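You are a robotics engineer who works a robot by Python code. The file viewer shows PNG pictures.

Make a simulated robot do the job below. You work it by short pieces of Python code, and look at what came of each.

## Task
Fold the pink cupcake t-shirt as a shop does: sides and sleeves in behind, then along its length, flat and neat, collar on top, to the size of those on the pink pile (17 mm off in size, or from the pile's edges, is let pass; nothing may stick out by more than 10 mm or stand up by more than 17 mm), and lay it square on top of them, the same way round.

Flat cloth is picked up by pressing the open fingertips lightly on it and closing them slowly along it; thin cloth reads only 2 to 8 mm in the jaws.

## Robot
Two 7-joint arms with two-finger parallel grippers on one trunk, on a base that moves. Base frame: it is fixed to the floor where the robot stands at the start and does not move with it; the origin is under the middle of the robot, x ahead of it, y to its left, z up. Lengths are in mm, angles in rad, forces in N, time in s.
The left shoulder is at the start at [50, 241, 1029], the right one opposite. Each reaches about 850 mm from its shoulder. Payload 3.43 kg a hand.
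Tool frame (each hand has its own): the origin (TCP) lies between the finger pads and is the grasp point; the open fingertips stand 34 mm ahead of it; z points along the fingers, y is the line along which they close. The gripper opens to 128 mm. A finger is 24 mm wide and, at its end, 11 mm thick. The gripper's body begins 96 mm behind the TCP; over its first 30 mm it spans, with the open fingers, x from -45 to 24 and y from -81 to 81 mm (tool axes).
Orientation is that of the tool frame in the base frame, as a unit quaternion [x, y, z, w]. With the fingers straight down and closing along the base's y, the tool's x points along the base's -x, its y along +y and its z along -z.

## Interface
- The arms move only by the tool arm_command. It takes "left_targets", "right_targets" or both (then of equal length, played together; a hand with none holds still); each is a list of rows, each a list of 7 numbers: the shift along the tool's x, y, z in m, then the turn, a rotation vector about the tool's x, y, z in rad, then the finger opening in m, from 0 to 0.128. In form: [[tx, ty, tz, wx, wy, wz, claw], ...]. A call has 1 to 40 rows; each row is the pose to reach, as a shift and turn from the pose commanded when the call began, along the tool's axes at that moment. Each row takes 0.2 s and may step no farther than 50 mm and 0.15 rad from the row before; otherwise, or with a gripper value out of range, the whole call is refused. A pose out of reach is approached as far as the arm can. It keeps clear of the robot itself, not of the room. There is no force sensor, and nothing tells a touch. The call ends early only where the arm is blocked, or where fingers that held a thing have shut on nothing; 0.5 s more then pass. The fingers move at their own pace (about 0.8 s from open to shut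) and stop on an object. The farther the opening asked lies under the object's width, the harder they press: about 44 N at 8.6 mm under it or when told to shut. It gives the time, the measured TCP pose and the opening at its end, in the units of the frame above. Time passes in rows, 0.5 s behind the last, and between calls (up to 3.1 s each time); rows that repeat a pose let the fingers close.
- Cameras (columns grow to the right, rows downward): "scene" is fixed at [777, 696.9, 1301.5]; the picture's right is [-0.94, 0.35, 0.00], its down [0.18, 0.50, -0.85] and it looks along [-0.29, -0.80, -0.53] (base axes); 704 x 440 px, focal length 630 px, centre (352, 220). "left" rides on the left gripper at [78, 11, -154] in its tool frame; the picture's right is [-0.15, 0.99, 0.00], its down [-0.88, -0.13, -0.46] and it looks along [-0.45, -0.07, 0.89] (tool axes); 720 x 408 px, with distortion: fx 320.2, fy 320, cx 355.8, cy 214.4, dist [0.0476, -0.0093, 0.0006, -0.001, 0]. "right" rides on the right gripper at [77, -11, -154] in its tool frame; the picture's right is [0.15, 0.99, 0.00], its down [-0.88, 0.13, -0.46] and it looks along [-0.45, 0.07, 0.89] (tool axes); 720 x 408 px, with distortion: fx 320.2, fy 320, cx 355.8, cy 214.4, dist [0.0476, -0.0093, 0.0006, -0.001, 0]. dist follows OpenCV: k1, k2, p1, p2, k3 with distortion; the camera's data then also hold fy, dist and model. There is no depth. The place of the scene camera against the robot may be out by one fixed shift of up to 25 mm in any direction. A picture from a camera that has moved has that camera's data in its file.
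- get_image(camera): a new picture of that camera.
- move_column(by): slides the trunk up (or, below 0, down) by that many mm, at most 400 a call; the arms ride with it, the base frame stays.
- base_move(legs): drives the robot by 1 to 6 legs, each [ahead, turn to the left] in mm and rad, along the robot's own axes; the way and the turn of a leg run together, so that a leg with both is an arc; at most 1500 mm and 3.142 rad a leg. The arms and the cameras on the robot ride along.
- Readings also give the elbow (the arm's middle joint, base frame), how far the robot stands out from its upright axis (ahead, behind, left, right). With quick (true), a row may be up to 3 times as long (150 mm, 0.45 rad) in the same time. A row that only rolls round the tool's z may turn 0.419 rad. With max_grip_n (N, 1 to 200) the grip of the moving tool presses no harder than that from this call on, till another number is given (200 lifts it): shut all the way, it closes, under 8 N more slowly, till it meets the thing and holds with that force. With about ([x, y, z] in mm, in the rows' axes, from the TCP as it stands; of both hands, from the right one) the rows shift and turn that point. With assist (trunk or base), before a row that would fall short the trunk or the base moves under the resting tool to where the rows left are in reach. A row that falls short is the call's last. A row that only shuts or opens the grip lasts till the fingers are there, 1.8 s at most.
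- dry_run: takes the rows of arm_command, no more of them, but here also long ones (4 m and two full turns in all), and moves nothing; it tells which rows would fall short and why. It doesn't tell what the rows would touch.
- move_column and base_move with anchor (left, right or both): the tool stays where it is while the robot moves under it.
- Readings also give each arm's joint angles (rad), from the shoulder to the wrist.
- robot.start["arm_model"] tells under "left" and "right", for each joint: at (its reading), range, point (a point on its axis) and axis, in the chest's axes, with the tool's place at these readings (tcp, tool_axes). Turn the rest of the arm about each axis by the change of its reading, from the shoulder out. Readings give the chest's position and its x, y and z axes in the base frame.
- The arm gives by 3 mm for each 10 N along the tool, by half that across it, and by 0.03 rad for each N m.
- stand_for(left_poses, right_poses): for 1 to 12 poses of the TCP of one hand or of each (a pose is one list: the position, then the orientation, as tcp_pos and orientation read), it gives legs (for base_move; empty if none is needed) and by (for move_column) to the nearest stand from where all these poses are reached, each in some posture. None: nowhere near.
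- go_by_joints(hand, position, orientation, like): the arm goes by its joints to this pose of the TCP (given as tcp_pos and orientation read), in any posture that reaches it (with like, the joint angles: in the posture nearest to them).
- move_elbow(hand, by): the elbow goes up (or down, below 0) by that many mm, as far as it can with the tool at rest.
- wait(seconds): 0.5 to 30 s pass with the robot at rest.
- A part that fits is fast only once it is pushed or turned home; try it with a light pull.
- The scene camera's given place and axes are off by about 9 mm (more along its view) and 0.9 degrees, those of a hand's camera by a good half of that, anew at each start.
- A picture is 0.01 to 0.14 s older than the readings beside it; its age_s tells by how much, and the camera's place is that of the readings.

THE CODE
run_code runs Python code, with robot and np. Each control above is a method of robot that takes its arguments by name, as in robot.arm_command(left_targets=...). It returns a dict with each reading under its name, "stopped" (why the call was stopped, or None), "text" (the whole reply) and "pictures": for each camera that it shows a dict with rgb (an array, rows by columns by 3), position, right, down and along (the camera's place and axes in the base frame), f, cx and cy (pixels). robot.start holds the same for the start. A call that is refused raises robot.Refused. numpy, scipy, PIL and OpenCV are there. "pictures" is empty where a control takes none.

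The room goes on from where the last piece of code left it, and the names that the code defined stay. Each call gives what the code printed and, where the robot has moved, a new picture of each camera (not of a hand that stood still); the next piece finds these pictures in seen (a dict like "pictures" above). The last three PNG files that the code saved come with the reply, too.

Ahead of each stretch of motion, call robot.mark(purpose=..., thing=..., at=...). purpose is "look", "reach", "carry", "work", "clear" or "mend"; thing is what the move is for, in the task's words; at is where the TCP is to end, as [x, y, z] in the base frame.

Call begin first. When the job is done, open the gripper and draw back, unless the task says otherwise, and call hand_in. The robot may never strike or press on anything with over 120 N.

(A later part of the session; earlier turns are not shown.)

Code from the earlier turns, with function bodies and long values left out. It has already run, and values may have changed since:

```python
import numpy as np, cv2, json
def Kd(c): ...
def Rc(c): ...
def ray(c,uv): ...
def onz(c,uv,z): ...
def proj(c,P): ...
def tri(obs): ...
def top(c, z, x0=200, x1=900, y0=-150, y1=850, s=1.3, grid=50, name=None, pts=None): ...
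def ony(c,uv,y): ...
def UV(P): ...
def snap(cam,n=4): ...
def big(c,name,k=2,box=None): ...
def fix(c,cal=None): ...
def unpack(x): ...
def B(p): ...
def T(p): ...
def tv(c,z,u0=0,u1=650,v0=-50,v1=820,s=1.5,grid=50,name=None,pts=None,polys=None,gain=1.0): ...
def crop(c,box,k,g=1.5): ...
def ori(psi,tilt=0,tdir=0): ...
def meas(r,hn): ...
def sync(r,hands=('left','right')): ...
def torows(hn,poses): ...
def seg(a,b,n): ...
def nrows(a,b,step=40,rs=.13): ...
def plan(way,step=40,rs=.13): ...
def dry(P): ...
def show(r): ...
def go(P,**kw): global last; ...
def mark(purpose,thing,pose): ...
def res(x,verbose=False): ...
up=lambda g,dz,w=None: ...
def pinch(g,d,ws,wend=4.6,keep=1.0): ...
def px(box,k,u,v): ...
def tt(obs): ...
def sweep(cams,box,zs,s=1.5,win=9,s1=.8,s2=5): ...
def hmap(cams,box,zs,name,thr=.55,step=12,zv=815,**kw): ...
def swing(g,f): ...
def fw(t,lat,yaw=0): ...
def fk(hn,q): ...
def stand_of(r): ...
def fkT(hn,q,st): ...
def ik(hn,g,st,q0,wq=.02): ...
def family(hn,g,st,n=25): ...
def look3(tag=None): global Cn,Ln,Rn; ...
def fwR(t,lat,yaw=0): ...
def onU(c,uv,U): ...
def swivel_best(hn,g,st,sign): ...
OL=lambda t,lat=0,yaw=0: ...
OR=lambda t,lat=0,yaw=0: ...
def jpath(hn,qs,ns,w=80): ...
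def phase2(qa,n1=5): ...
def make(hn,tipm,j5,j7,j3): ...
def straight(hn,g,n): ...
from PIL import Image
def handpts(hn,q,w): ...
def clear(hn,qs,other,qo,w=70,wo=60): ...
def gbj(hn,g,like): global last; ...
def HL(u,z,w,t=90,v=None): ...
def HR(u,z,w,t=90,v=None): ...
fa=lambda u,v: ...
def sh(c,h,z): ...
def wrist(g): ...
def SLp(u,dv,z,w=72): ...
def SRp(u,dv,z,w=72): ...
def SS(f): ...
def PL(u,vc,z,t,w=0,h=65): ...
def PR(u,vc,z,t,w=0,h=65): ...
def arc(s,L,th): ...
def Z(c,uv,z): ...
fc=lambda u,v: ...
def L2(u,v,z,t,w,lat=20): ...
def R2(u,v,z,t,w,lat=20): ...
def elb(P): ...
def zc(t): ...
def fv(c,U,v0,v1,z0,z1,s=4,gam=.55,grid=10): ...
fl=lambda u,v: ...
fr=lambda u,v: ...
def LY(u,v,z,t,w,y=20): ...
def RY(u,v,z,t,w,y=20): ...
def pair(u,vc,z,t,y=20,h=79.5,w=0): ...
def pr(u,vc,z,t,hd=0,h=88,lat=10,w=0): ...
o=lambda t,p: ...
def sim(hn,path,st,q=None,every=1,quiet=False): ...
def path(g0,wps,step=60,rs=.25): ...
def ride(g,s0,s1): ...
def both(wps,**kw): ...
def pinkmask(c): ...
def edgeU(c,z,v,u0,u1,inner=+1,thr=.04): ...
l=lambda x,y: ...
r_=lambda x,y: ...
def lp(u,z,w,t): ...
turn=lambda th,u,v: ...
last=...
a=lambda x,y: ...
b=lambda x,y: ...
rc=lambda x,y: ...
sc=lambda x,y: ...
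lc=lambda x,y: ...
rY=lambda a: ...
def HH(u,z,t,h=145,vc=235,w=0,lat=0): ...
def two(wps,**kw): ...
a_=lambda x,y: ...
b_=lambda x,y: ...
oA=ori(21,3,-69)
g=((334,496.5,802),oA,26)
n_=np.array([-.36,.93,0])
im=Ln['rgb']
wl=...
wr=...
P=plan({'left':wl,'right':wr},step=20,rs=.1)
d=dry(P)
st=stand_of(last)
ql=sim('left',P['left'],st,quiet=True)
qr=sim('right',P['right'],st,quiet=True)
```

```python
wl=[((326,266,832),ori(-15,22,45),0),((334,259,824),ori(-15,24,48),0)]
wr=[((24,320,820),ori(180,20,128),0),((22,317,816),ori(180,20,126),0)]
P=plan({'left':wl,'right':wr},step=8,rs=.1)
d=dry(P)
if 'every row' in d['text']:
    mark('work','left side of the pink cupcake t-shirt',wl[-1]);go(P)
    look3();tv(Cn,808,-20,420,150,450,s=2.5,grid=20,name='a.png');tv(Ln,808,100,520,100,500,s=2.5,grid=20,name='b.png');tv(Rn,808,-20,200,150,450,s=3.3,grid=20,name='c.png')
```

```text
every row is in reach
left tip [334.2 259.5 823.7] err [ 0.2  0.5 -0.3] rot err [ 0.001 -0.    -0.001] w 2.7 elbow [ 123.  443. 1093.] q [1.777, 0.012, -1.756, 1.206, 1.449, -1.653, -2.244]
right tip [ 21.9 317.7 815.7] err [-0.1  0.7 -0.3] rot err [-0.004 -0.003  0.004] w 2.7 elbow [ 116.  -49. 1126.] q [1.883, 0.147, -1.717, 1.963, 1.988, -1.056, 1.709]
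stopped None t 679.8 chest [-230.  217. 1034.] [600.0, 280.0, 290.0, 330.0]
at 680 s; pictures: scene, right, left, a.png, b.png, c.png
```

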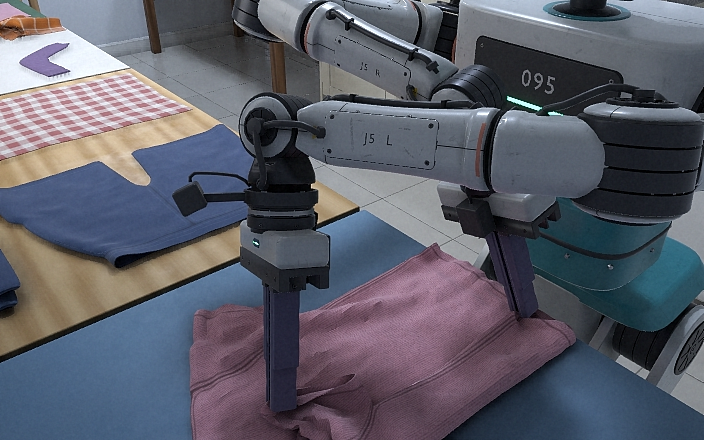

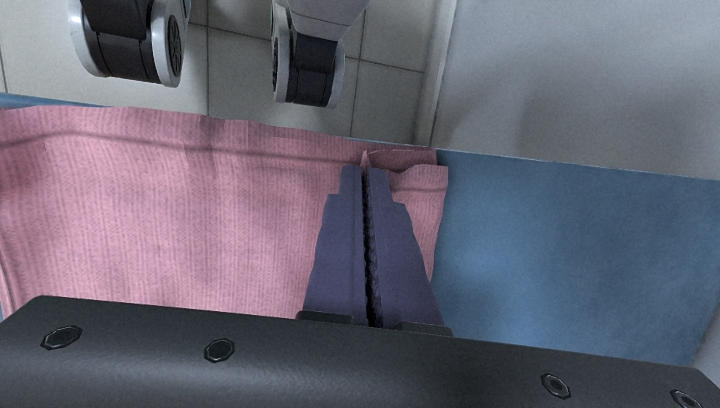

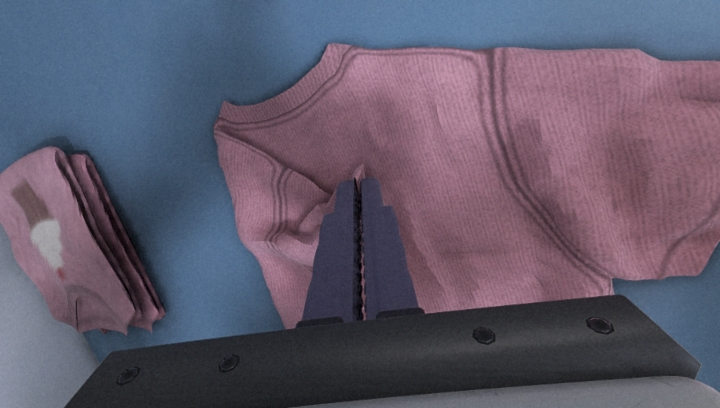

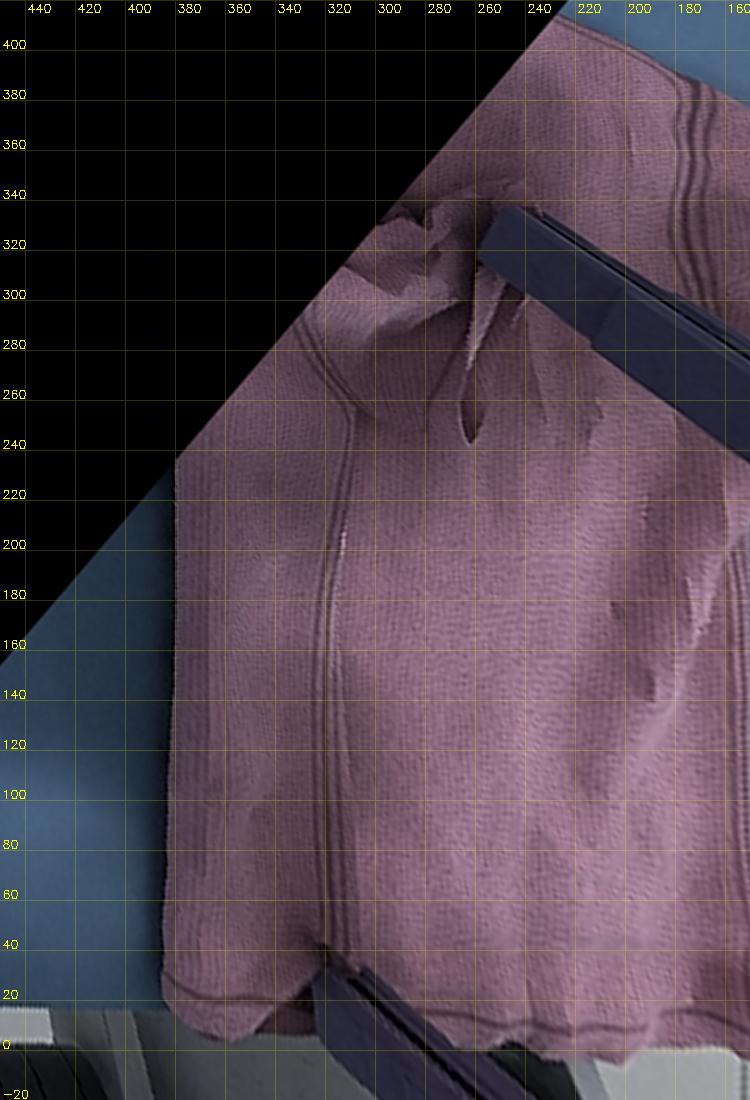

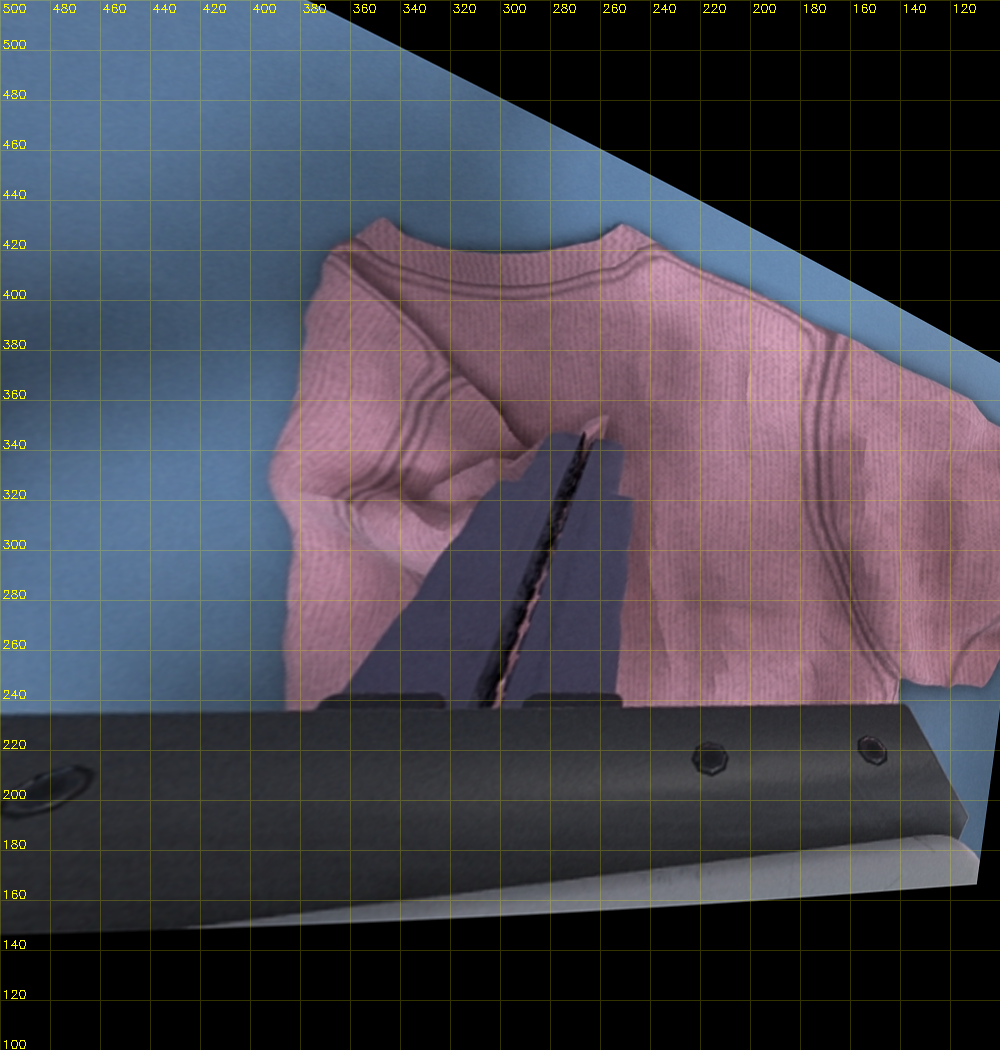

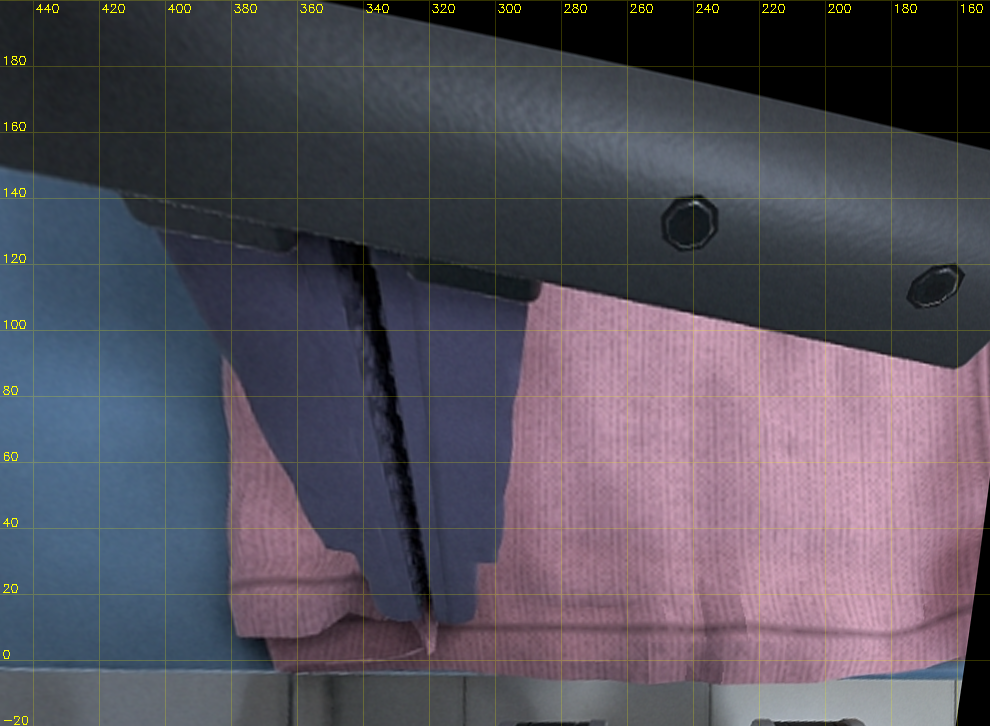

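```python
wl=[((338,285,865),ori(-10,18,45),0),((344,345,912),ori(-4,12,30),0)]
P=plan({'left':wl},step=20,rs=.1)
d=dry(P)
if 'every row' in d['text']:
    mark('mend','left side of the pink cupcake t-shirt',wl[-1]);go(P)
    look3();big(Cn,'a.png',5,(230,280,470,440));big(Ln,'b.png',3,(150,30,560,330))
```

```text
every row is in reach
left tip [343.9 345.1 912.3] err [-0.1  0.1  0.3] rot err [-0.001  0.004  0.004] w 2.7 elbow [ 104.  542. 1123.] q [1.878, 0.333, -1.597, 1.248, 1.618, -1.707, -2.311]
right tip [ 22.1 317.5 815.8] err [ 0.1  0.5 -0.2] rot err [-0.004 -0.001  0.005] w 2.7 elbow [ 116.  -49. 1126.] q [1.883, 0.147, -1.717, 1.963, 1.988, -1.058, 1.709]
stopped None t 682.2 chest [-230.  217. 1034.] [640.0, 280.0, 390.0, 330.0]
at 683 s; pictures: scene, left, a.png, b.png
```

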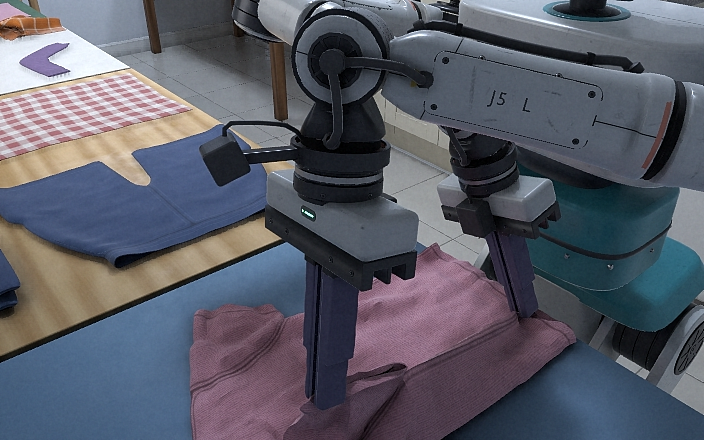

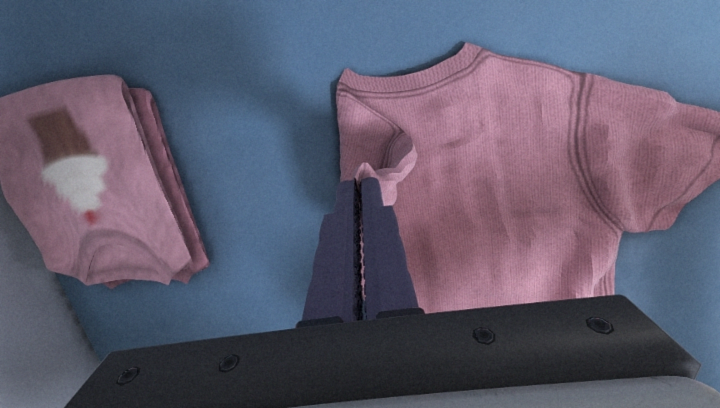

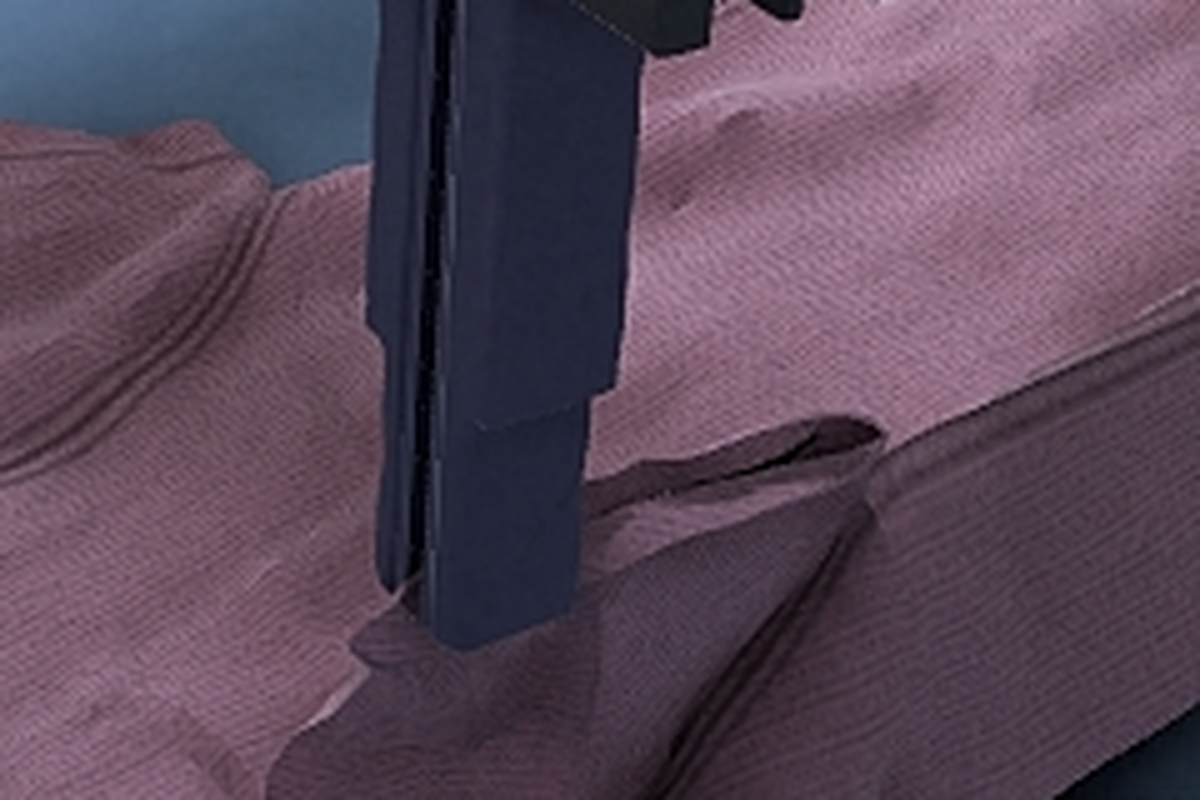

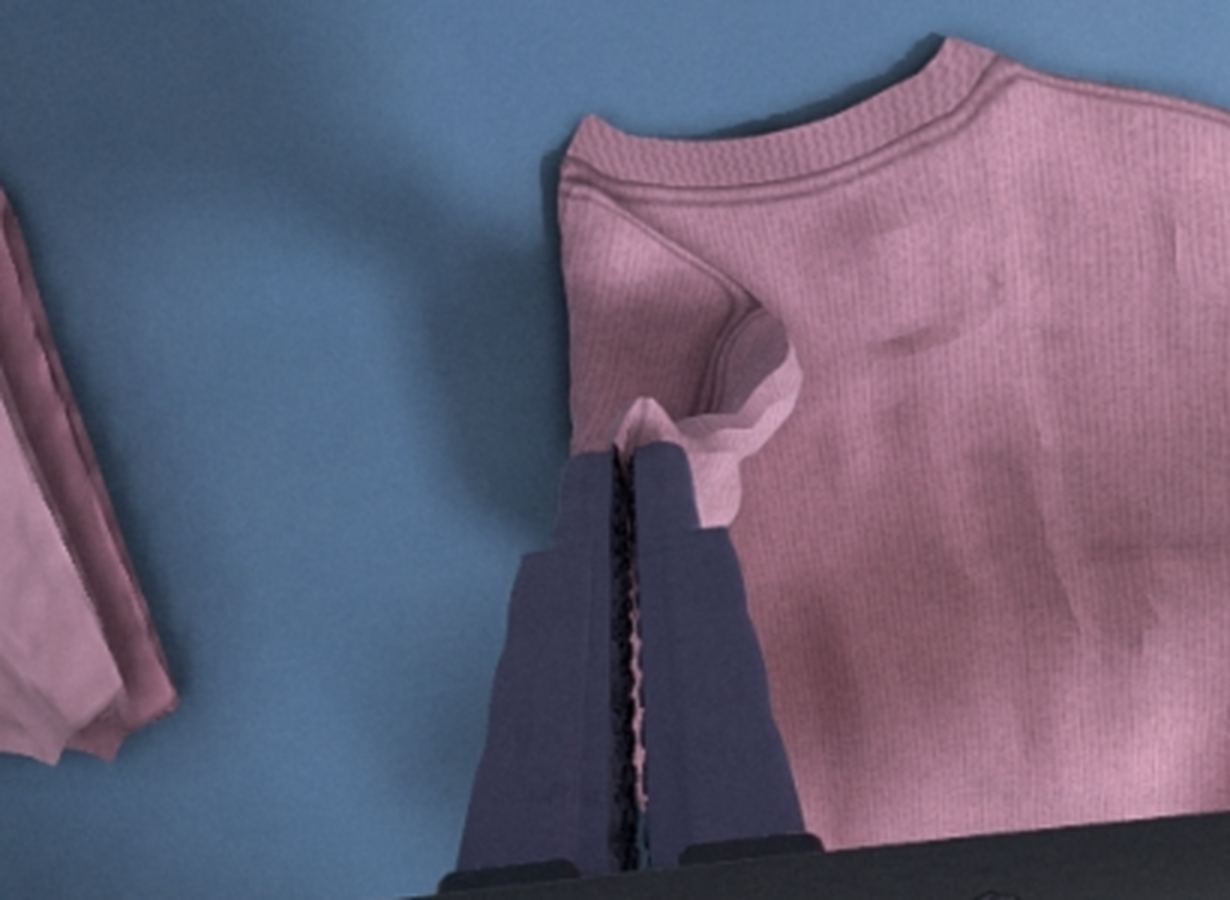

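```python
wl=[((338,400,932),ori(0,8,20),0),((340,435,918),ori(4,6,0),0)]
P=plan({'left':wl},step=18,rs=.1)
d=dry(P)
if 'every row' in d['text']:
    mark('mend','left side of the pink cupcake t-shirt',wl[-1]);go(P)
    look3();big(Cn,'a.png',2);big(Ln,'b.png',2)
```

```text
every row is in reach
left tip [340.  434.8 917.8] err [ 0.  -0.2 -0.2] rot err [-0.    -0.    -0.001] w 2.7 elbow [  78.  609. 1113.] q [1.868, 0.567, -1.564, 1.257, 1.691, -1.726, -2.377]
right tip [ 22.3 317.6 815.9] err [ 0.3  0.6 -0.1] rot err [-0.004 -0.001  0.005] w 2.7 elbow [ 116.  -49. 1126.] q [1.885, 0.147, -1.716, 1.963, 1.99, -1.058, 1.709]
stopped None t 684.5 chest [-230.  217. 1033.] [650.0, 280.0, 450.0, 330.0]
at 686 s; pictures: scene, left, a.png, b.png
```

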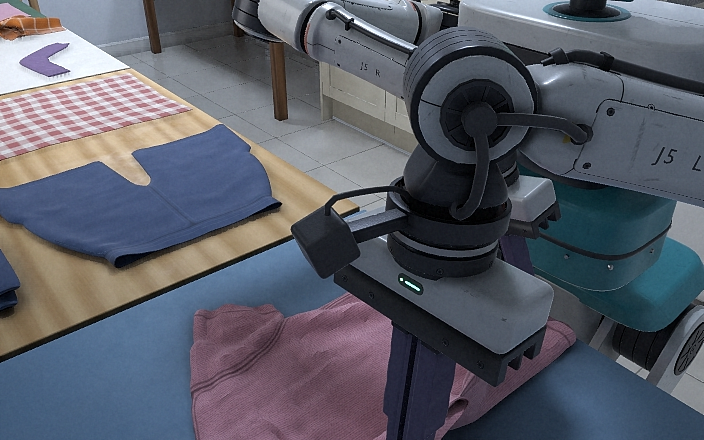

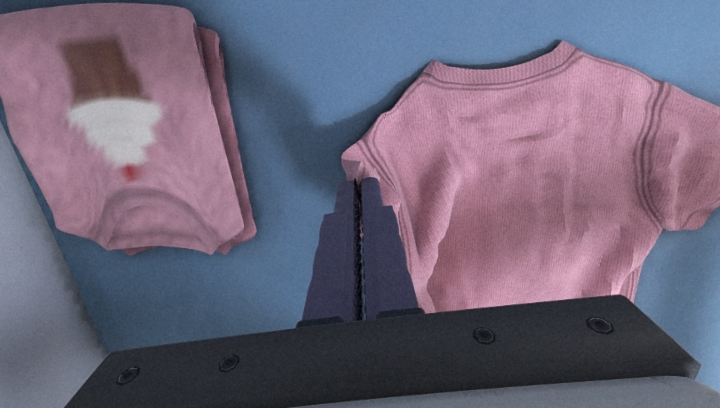

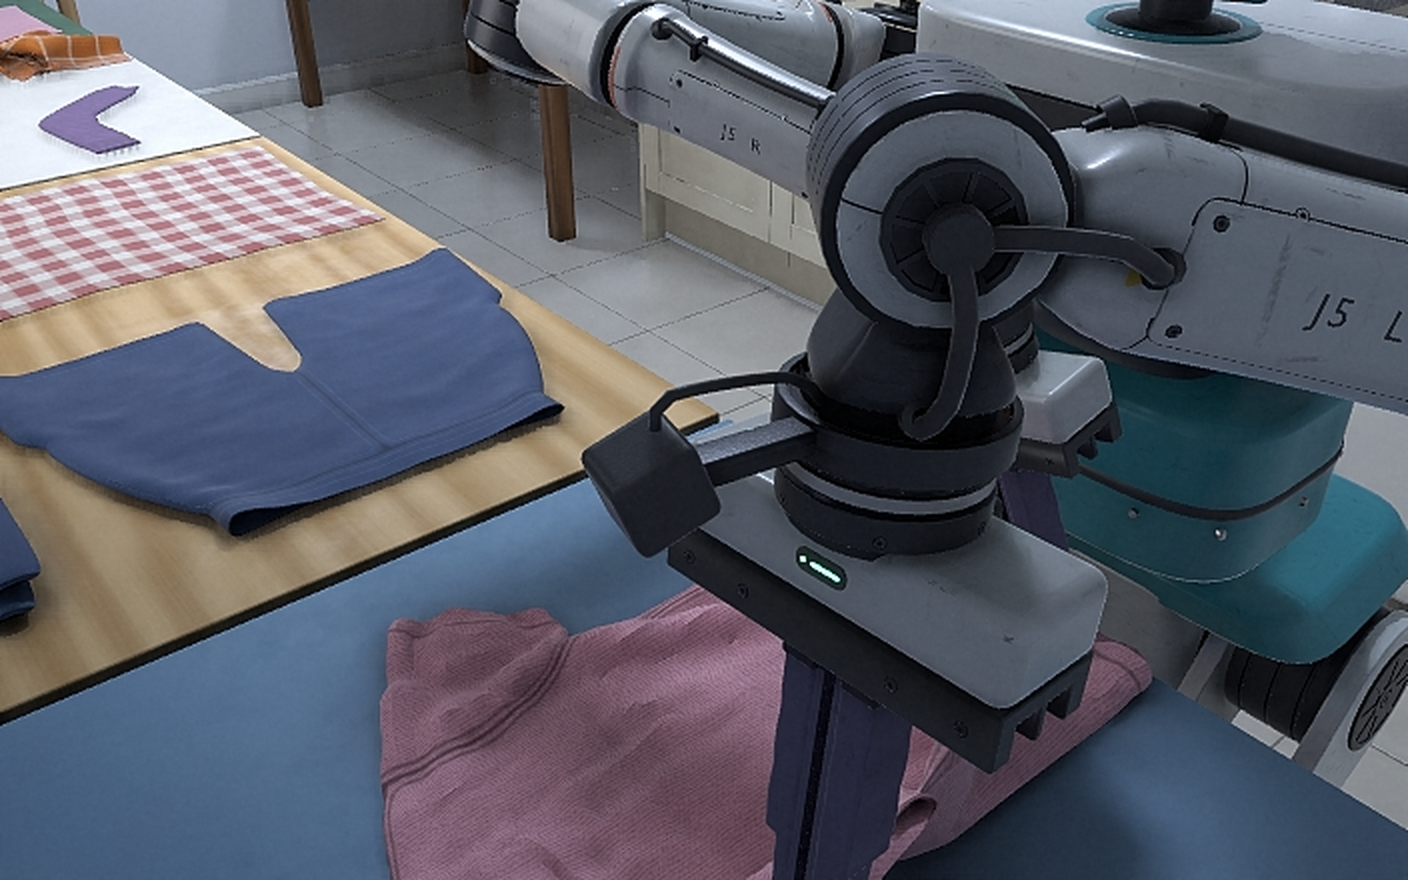

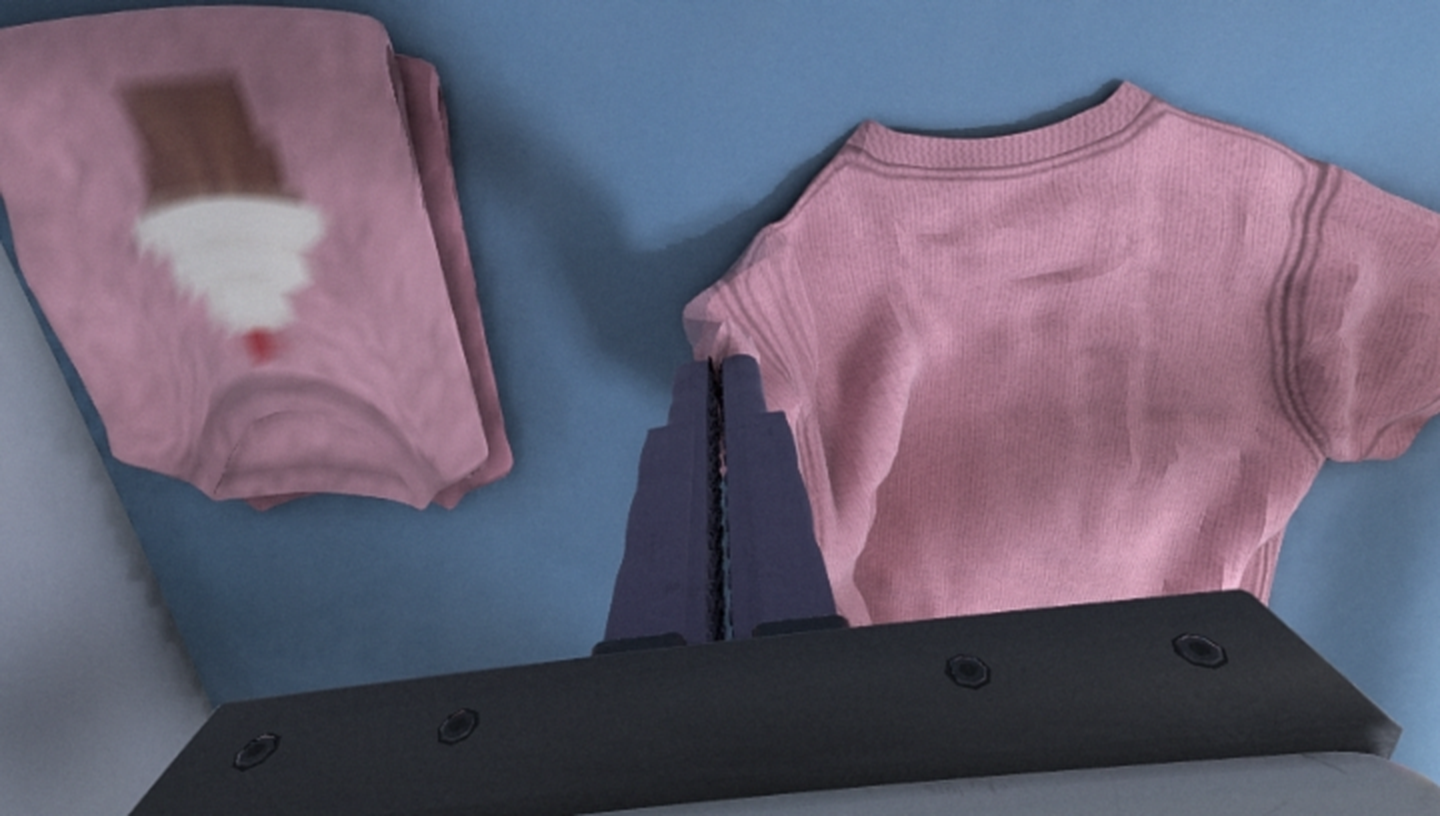

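```python
wl=[((315,440,935),ori(4,6,0),0),((308,385,948),ori(0,9,25),0),((308,315,932),ori(-6,13,35),0),((310,266,885),ori(-12,17,40),0),((312,250,842),ori(-15,22,45),0)]
wr=[((25,352,858),ori(180,20,123),0),((26,368,868),ori(180,21,120),0),((25,345,860),ori(180,20,124),0),((23,322,840),ori(180,20,126),0),((22,314,822),ori(180,20,126),0)]
P=plan({'left':wl,'right':wr},step=20,rs=.1)
d=dry(P);print(len(P['left']),[round(np.linalg.norm(a[0]-b[0])) for a,b in zip(P['left'],P['right'])])
if 'every row' in d['text']:
    mark('work','left side of the pink cupcake t-shirt',wl[-1]);go(P)
    look3();tv(Cn,808,-20,420,150,450,s=2.5,grid=20,name='a.png');tv(Ln,808,100,520,100,500,s=2.5,grid=20,name='b.png');tv(Rn,808,-20,200,150,450,s=3.3,grid=20,name='c.png')
```

```text
every row is in reach
17 [340, 326, 313, 305, 298, 294, 293, 293, 293, 294, 294, 294, 295, 296, 296, 297, 298]
left tip [312.2 250.  841.1] err [ 0.2  0.  -0.9] rot err [-0.001 -0.002  0.001] w 2.7 elbow [ 120.  454. 1105.] q [1.813, 0.045, -1.717, 1.302, 1.492, -1.672, -2.183]
right tip [ 22.  314.4 821.2] err [-0.   0.4 -0.8] rot err [ 0.001 -0.005 -0.   ] w 2.7 elbow [ 116.  -54. 1127.] q [1.887, 0.164, -1.702, 1.979, 1.986, -1.066, 1.723]
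stopped None t 689.5 chest [-230.  217. 1033.] [580.0, 280.0, 300.0, 330.0]
at 690 s; pictures: scene, right, left, a.png, b.png, c.png
```

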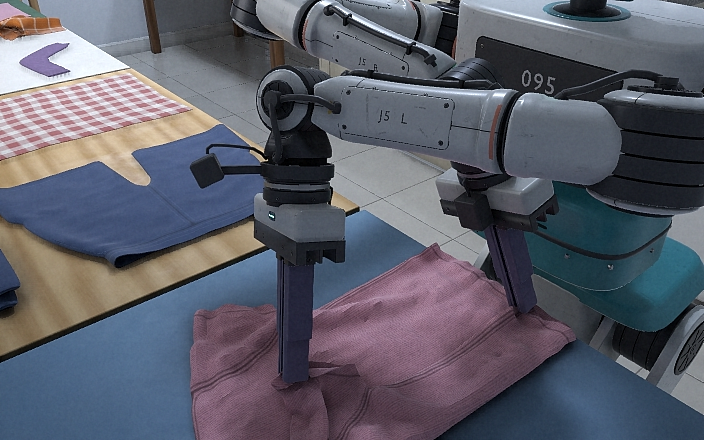

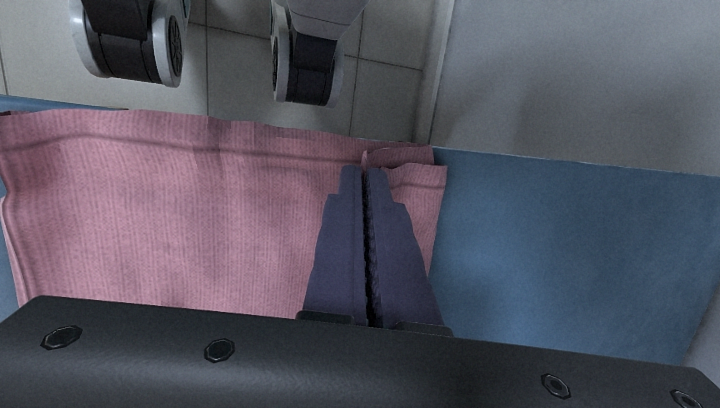

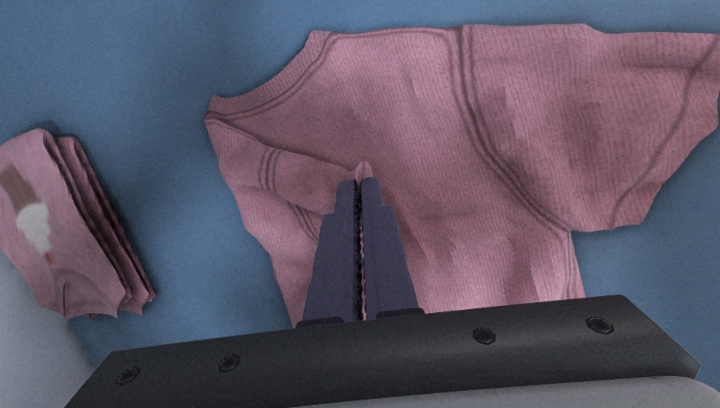

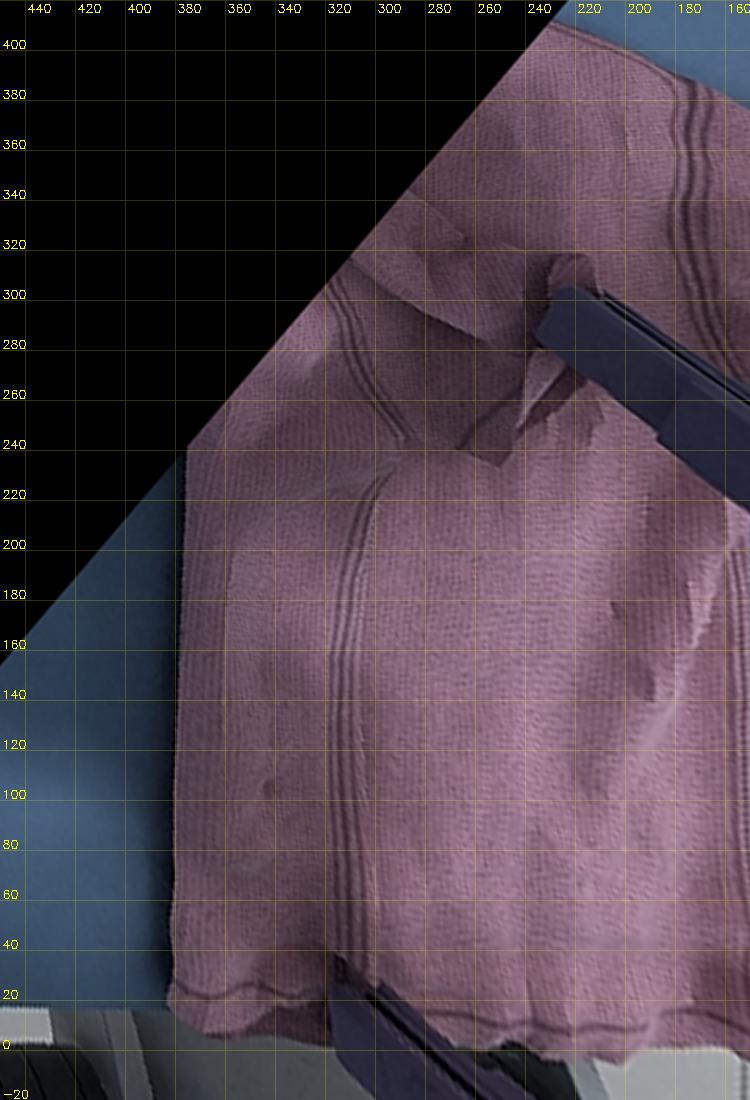

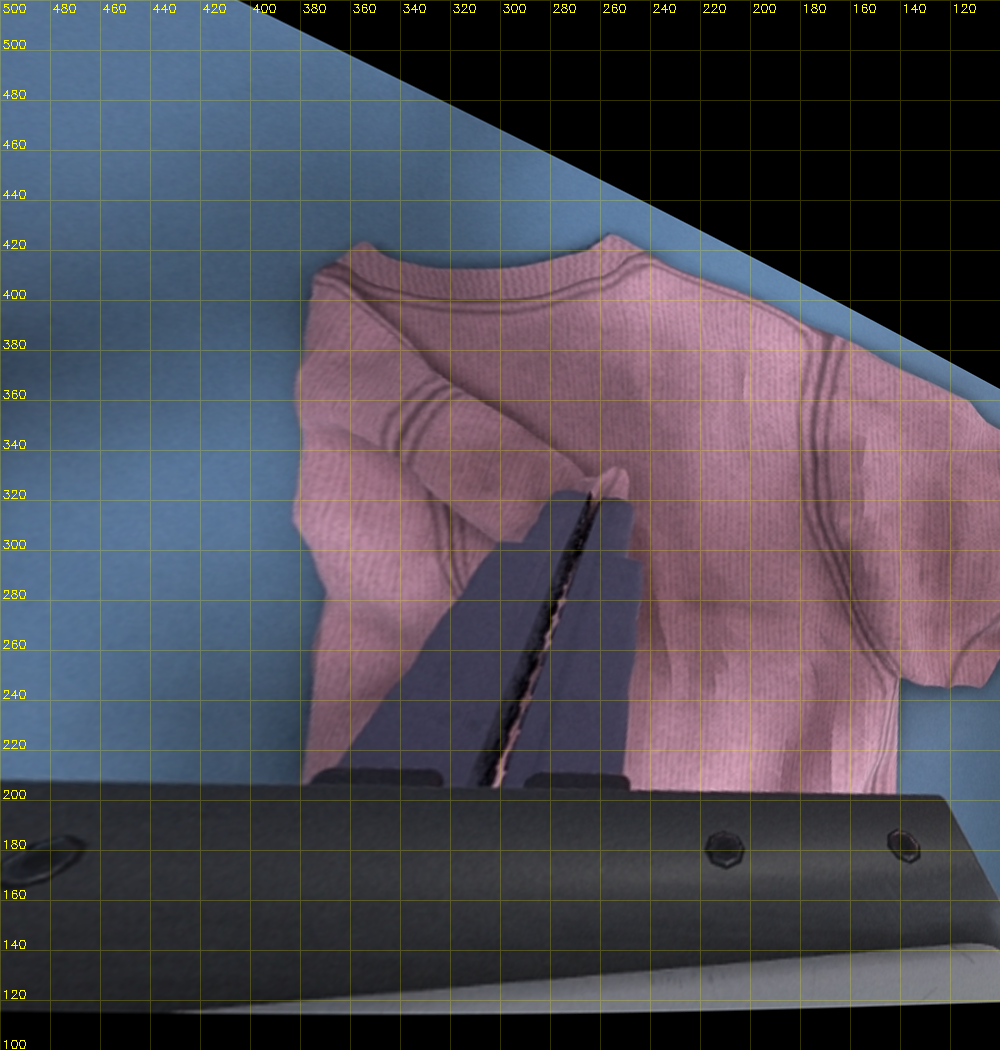

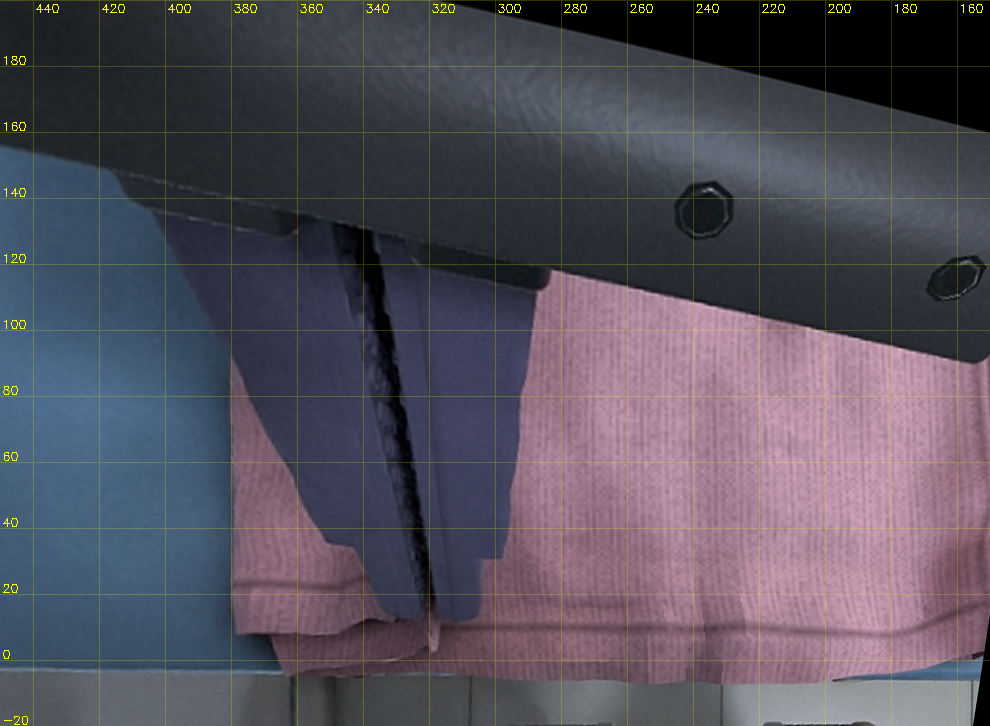

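```python
oA=ori(-15,22,48);oH=ori(180,20,126)
wl=[((312,244,821),oA,0),((309,234,819),oA,24),((304,215,819),oA,28),((302,200,850),ori(-15,20,40),28),((305,120,880),ori(-22,20,-20),28),((305,85,872),ori(-25,22,-45),26)]
wr=[((22,311,813),oH,0),((22,301,812),oH,24),((22,284,812),oH,28),((24,270,845),ori(180,18,135),28),((28,190,870),ori(180,15,160),28),((28,150,858),ori(180,14,170),26)]
P=plan({'left':wl,'right':wr},step=[10,8,10,25,35,30],rs=.12)
d=dry(P);print(len(P['left']))
if 'every row' in d['text']:
    mark('reach','right side of the pink cupcake t-shirt',wl[-1]);go(P)
    look3();tv(Cn,806,-20,420,20,450,s=2.4,grid=20,name='a.png');tv(Ln,806,150,470,0,420,s=2.5,grid=20,name='b.png');tv(Rn,806,-30,200,80,420,s=3,grid=20,name='c.png')
```

```text
every row is in reach
14
left tip [305.2  85.1 871.7] err [ 0.2  0.1 -0.3] rot err [ 0.005  0.    -0.003] w 27.9 elbow [ 124.  434. 1085.] q [1.737, -0.021, -1.504, 1.229, 1.531, -1.346, -2.313]
right tip [ 27.9 149.9 857.9] err [-0.1 -0.1 -0.1] rot err [-0.001 -0.002  0.002] w 27.7 elbow [  76. -160. 1146.] q [1.998, 0.522, -1.689, 2.14, 2.178, -1.421, 1.546]
stopped None t 692.8 chest [-230.  217. 1033.] [560.0, 280.0, 290.0, 440.0]
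at 693 s; pictures: scene, right, left, a.png, b.png, c.png
```

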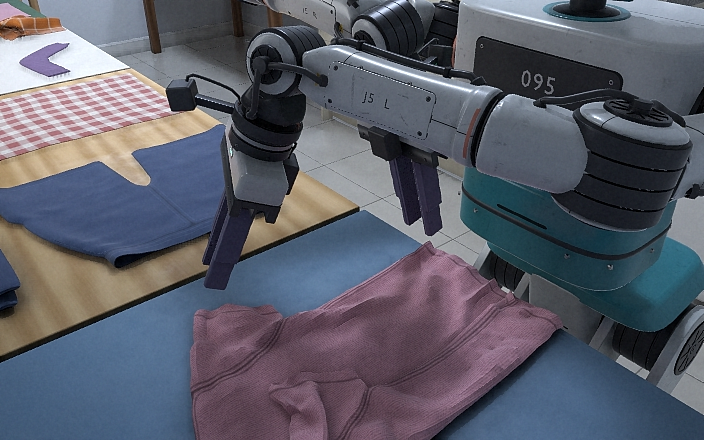

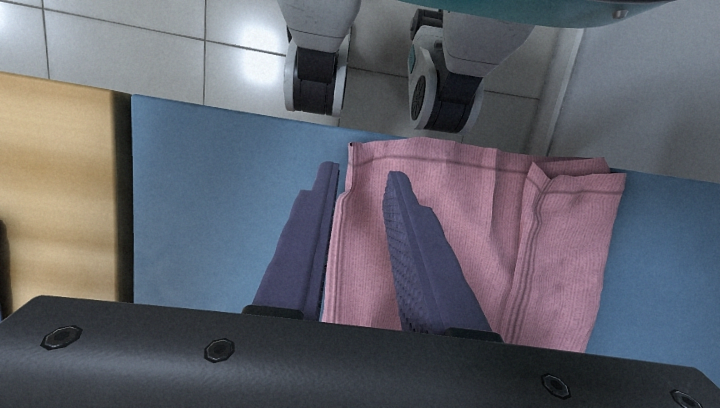

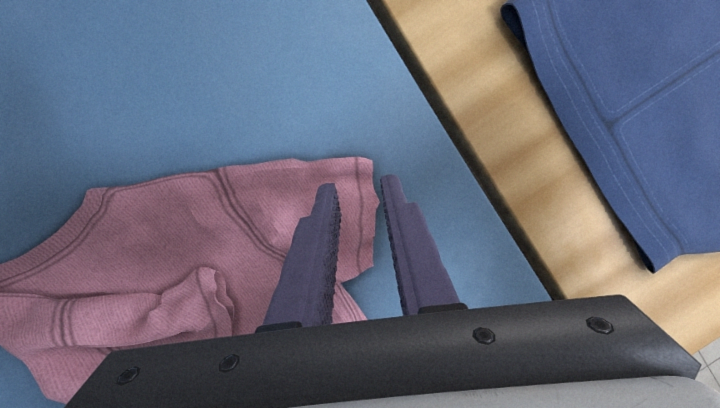

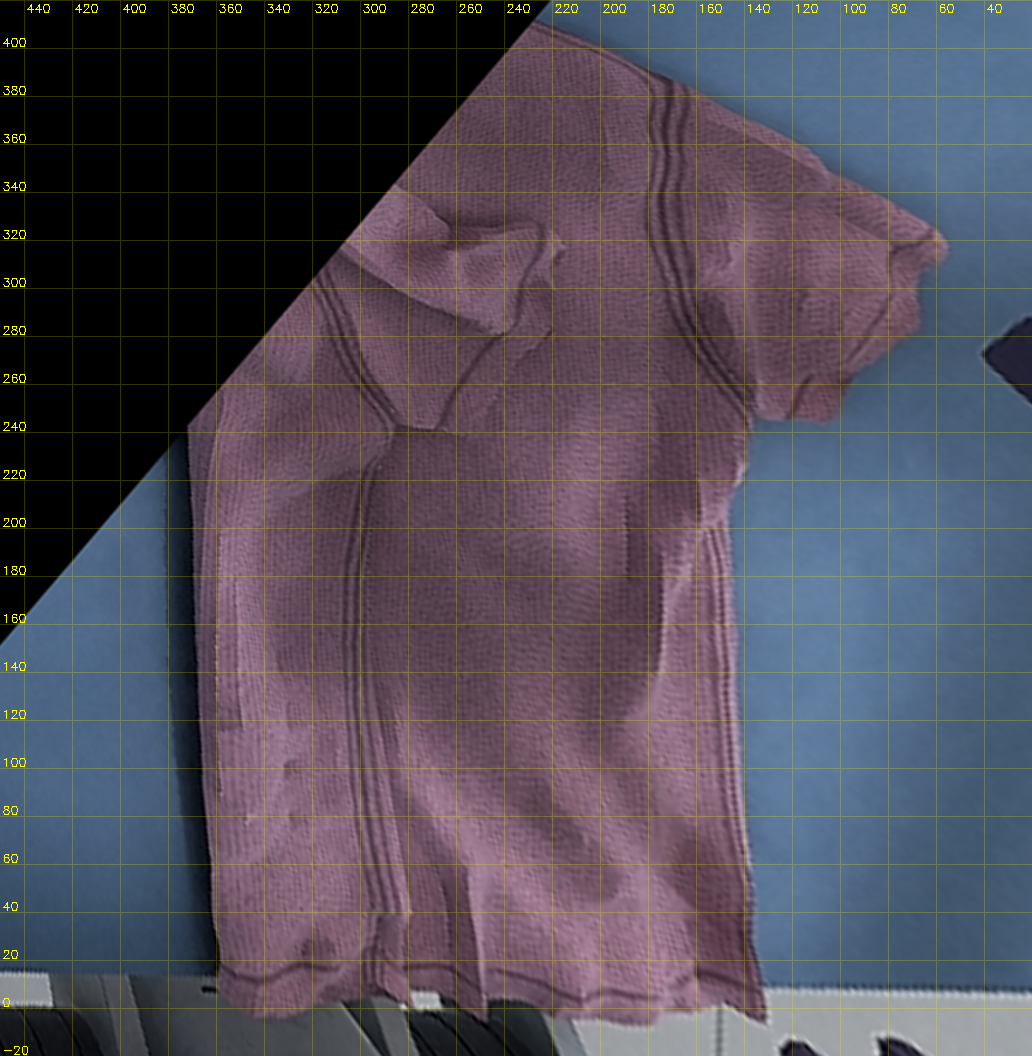

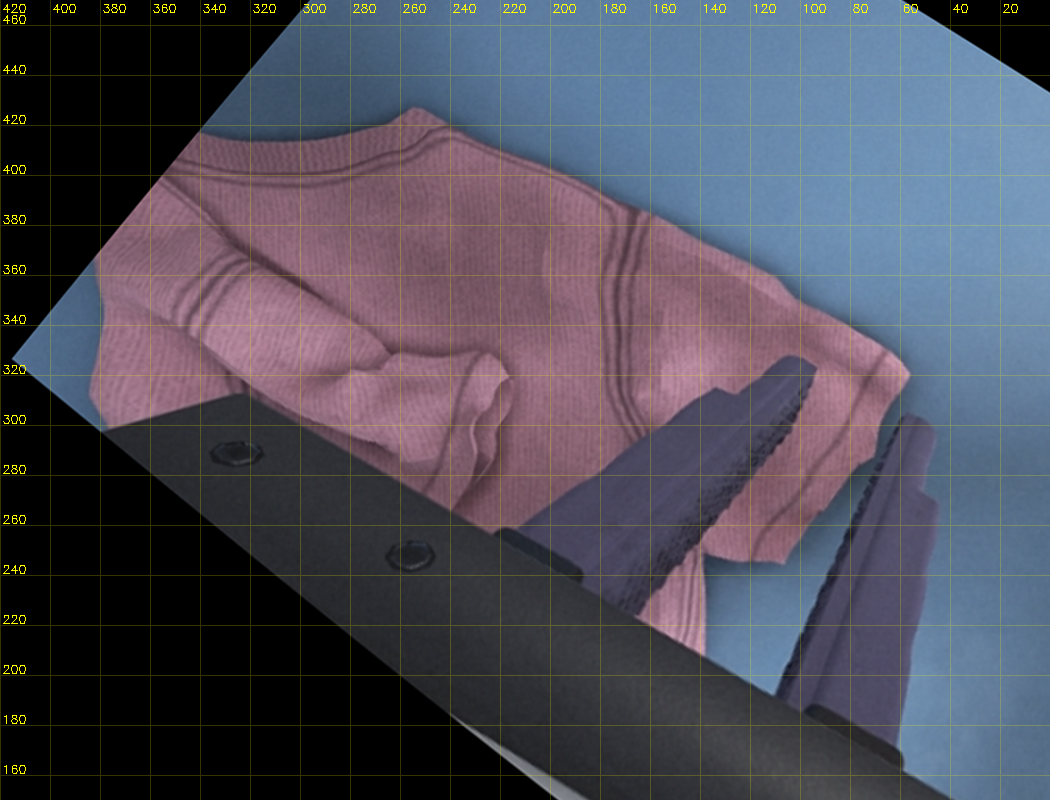

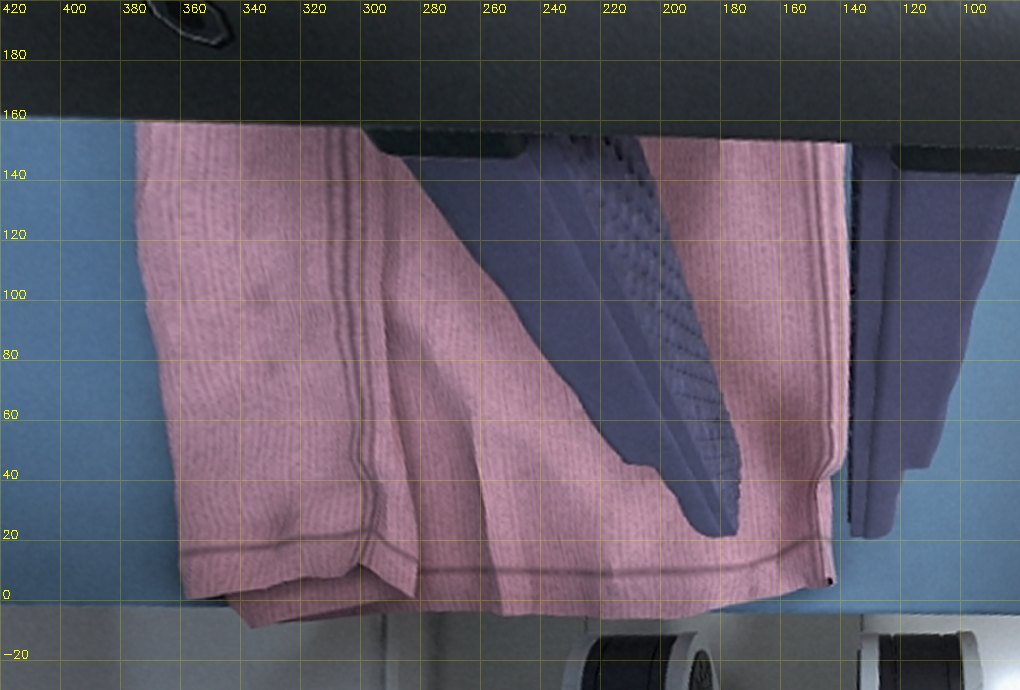

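```python
oA=ori(-33,13,-22);oH=ori(180,12,176)
gl=((309,76,804.3),oA,26);gr=((22,149,804.2),oH,26)
P=plan({'left':[((308,78,830),ori(-31,15,-26),26),gl],'right':[((23,149,825),oH,26),gr]},step=[30,13],rs=.12)
P['left']+=pinch(gl,(-.545,-.84,0),[22,18,14,10,0,0],keep=0.4);P['right']+=pinch(gr,(0,-1,0),[22,18,14,10,0,0],keep=0.2)
P2={'left':path(P['left'][-1],[((310,72,822),ori(-31,15,-32),0),((313,76,840),ori(-28,16,-35),0)],9,.1),'right':None}
P2['right']=seg(P['right'][-1],((27,141,818),ori(180,13,180),0),2)+seg(((27,141,818),ori(180,13,180),0),((33,131,826),ori(180,13,180),0),len(P2['left'])-2)
d=dry({k:P[k]+P2[k] for k in P})
if 'every row' in d['text']:
    mark('reach','right side of the pink cupcake t-shirt',gl);go(P)
    if last['left_width']>1.5 and last['right_width']>1.5: mark('work','right side of the pink cupcake t-shirt',P2['left'][-1]);go(P2)
    look3();tv(Cn,806,-20,420,20,450,s=2.4,grid=20,name='a.png');tv(Ln,806,150,470,0,420,s=2.5,grid=20,name='b.png');tv(Rn,806,-30,200,80,420,s=3,grid=20,name='c.png')
```

```text
every row is in reach
left tip [306.7  72.5 804.3] err [0.  0.1 0. ] rot err [ 0.003  0.003 -0.004] w 3.4 elbow [ 112.  360. 1060.] q [1.66, -0.26, -1.592, 0.899, 1.51, -1.431, -2.557]
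right tip [ 21.9 148.  804.6] err [-0.1  1.1  0.4] rot err [ 0.002 -0.006  0.003] w 2.7 elbow [  87. -150. 1133.] q [1.943, 0.485, -1.796, 2.218, 2.016, -1.309, 1.62]
stopped None t 696.3 chest [-231.  217. 1034.] [570.0, 280.0, 300.0, 430.0]
left tip [312.9  76.3 839.5] err [-0.1  0.3 -0.5] rot err [0.001 0.001 0.001] w 3.2 elbow [ 118.  387. 1077.] q [1.716, -0.173, -1.559, 0.998, 1.55, -1.401, -2.452]
right tip [ 33.5 131.9 826.1] err [0.5 0.9 0.1] rot err [-0.002 -0.001  0.002] w 2.7 elbow [  78. -164. 1136.] q [1.967, 0.536, -1.765, 2.171, 2.093, -1.398, 1.539]
stopped None t 698.1 chest [-230.  217. 1033.] [580.0, 280.0, 300.0, 440.0]
at 698 s; pictures: scene, right, left, a.png, b.png, c.png
```

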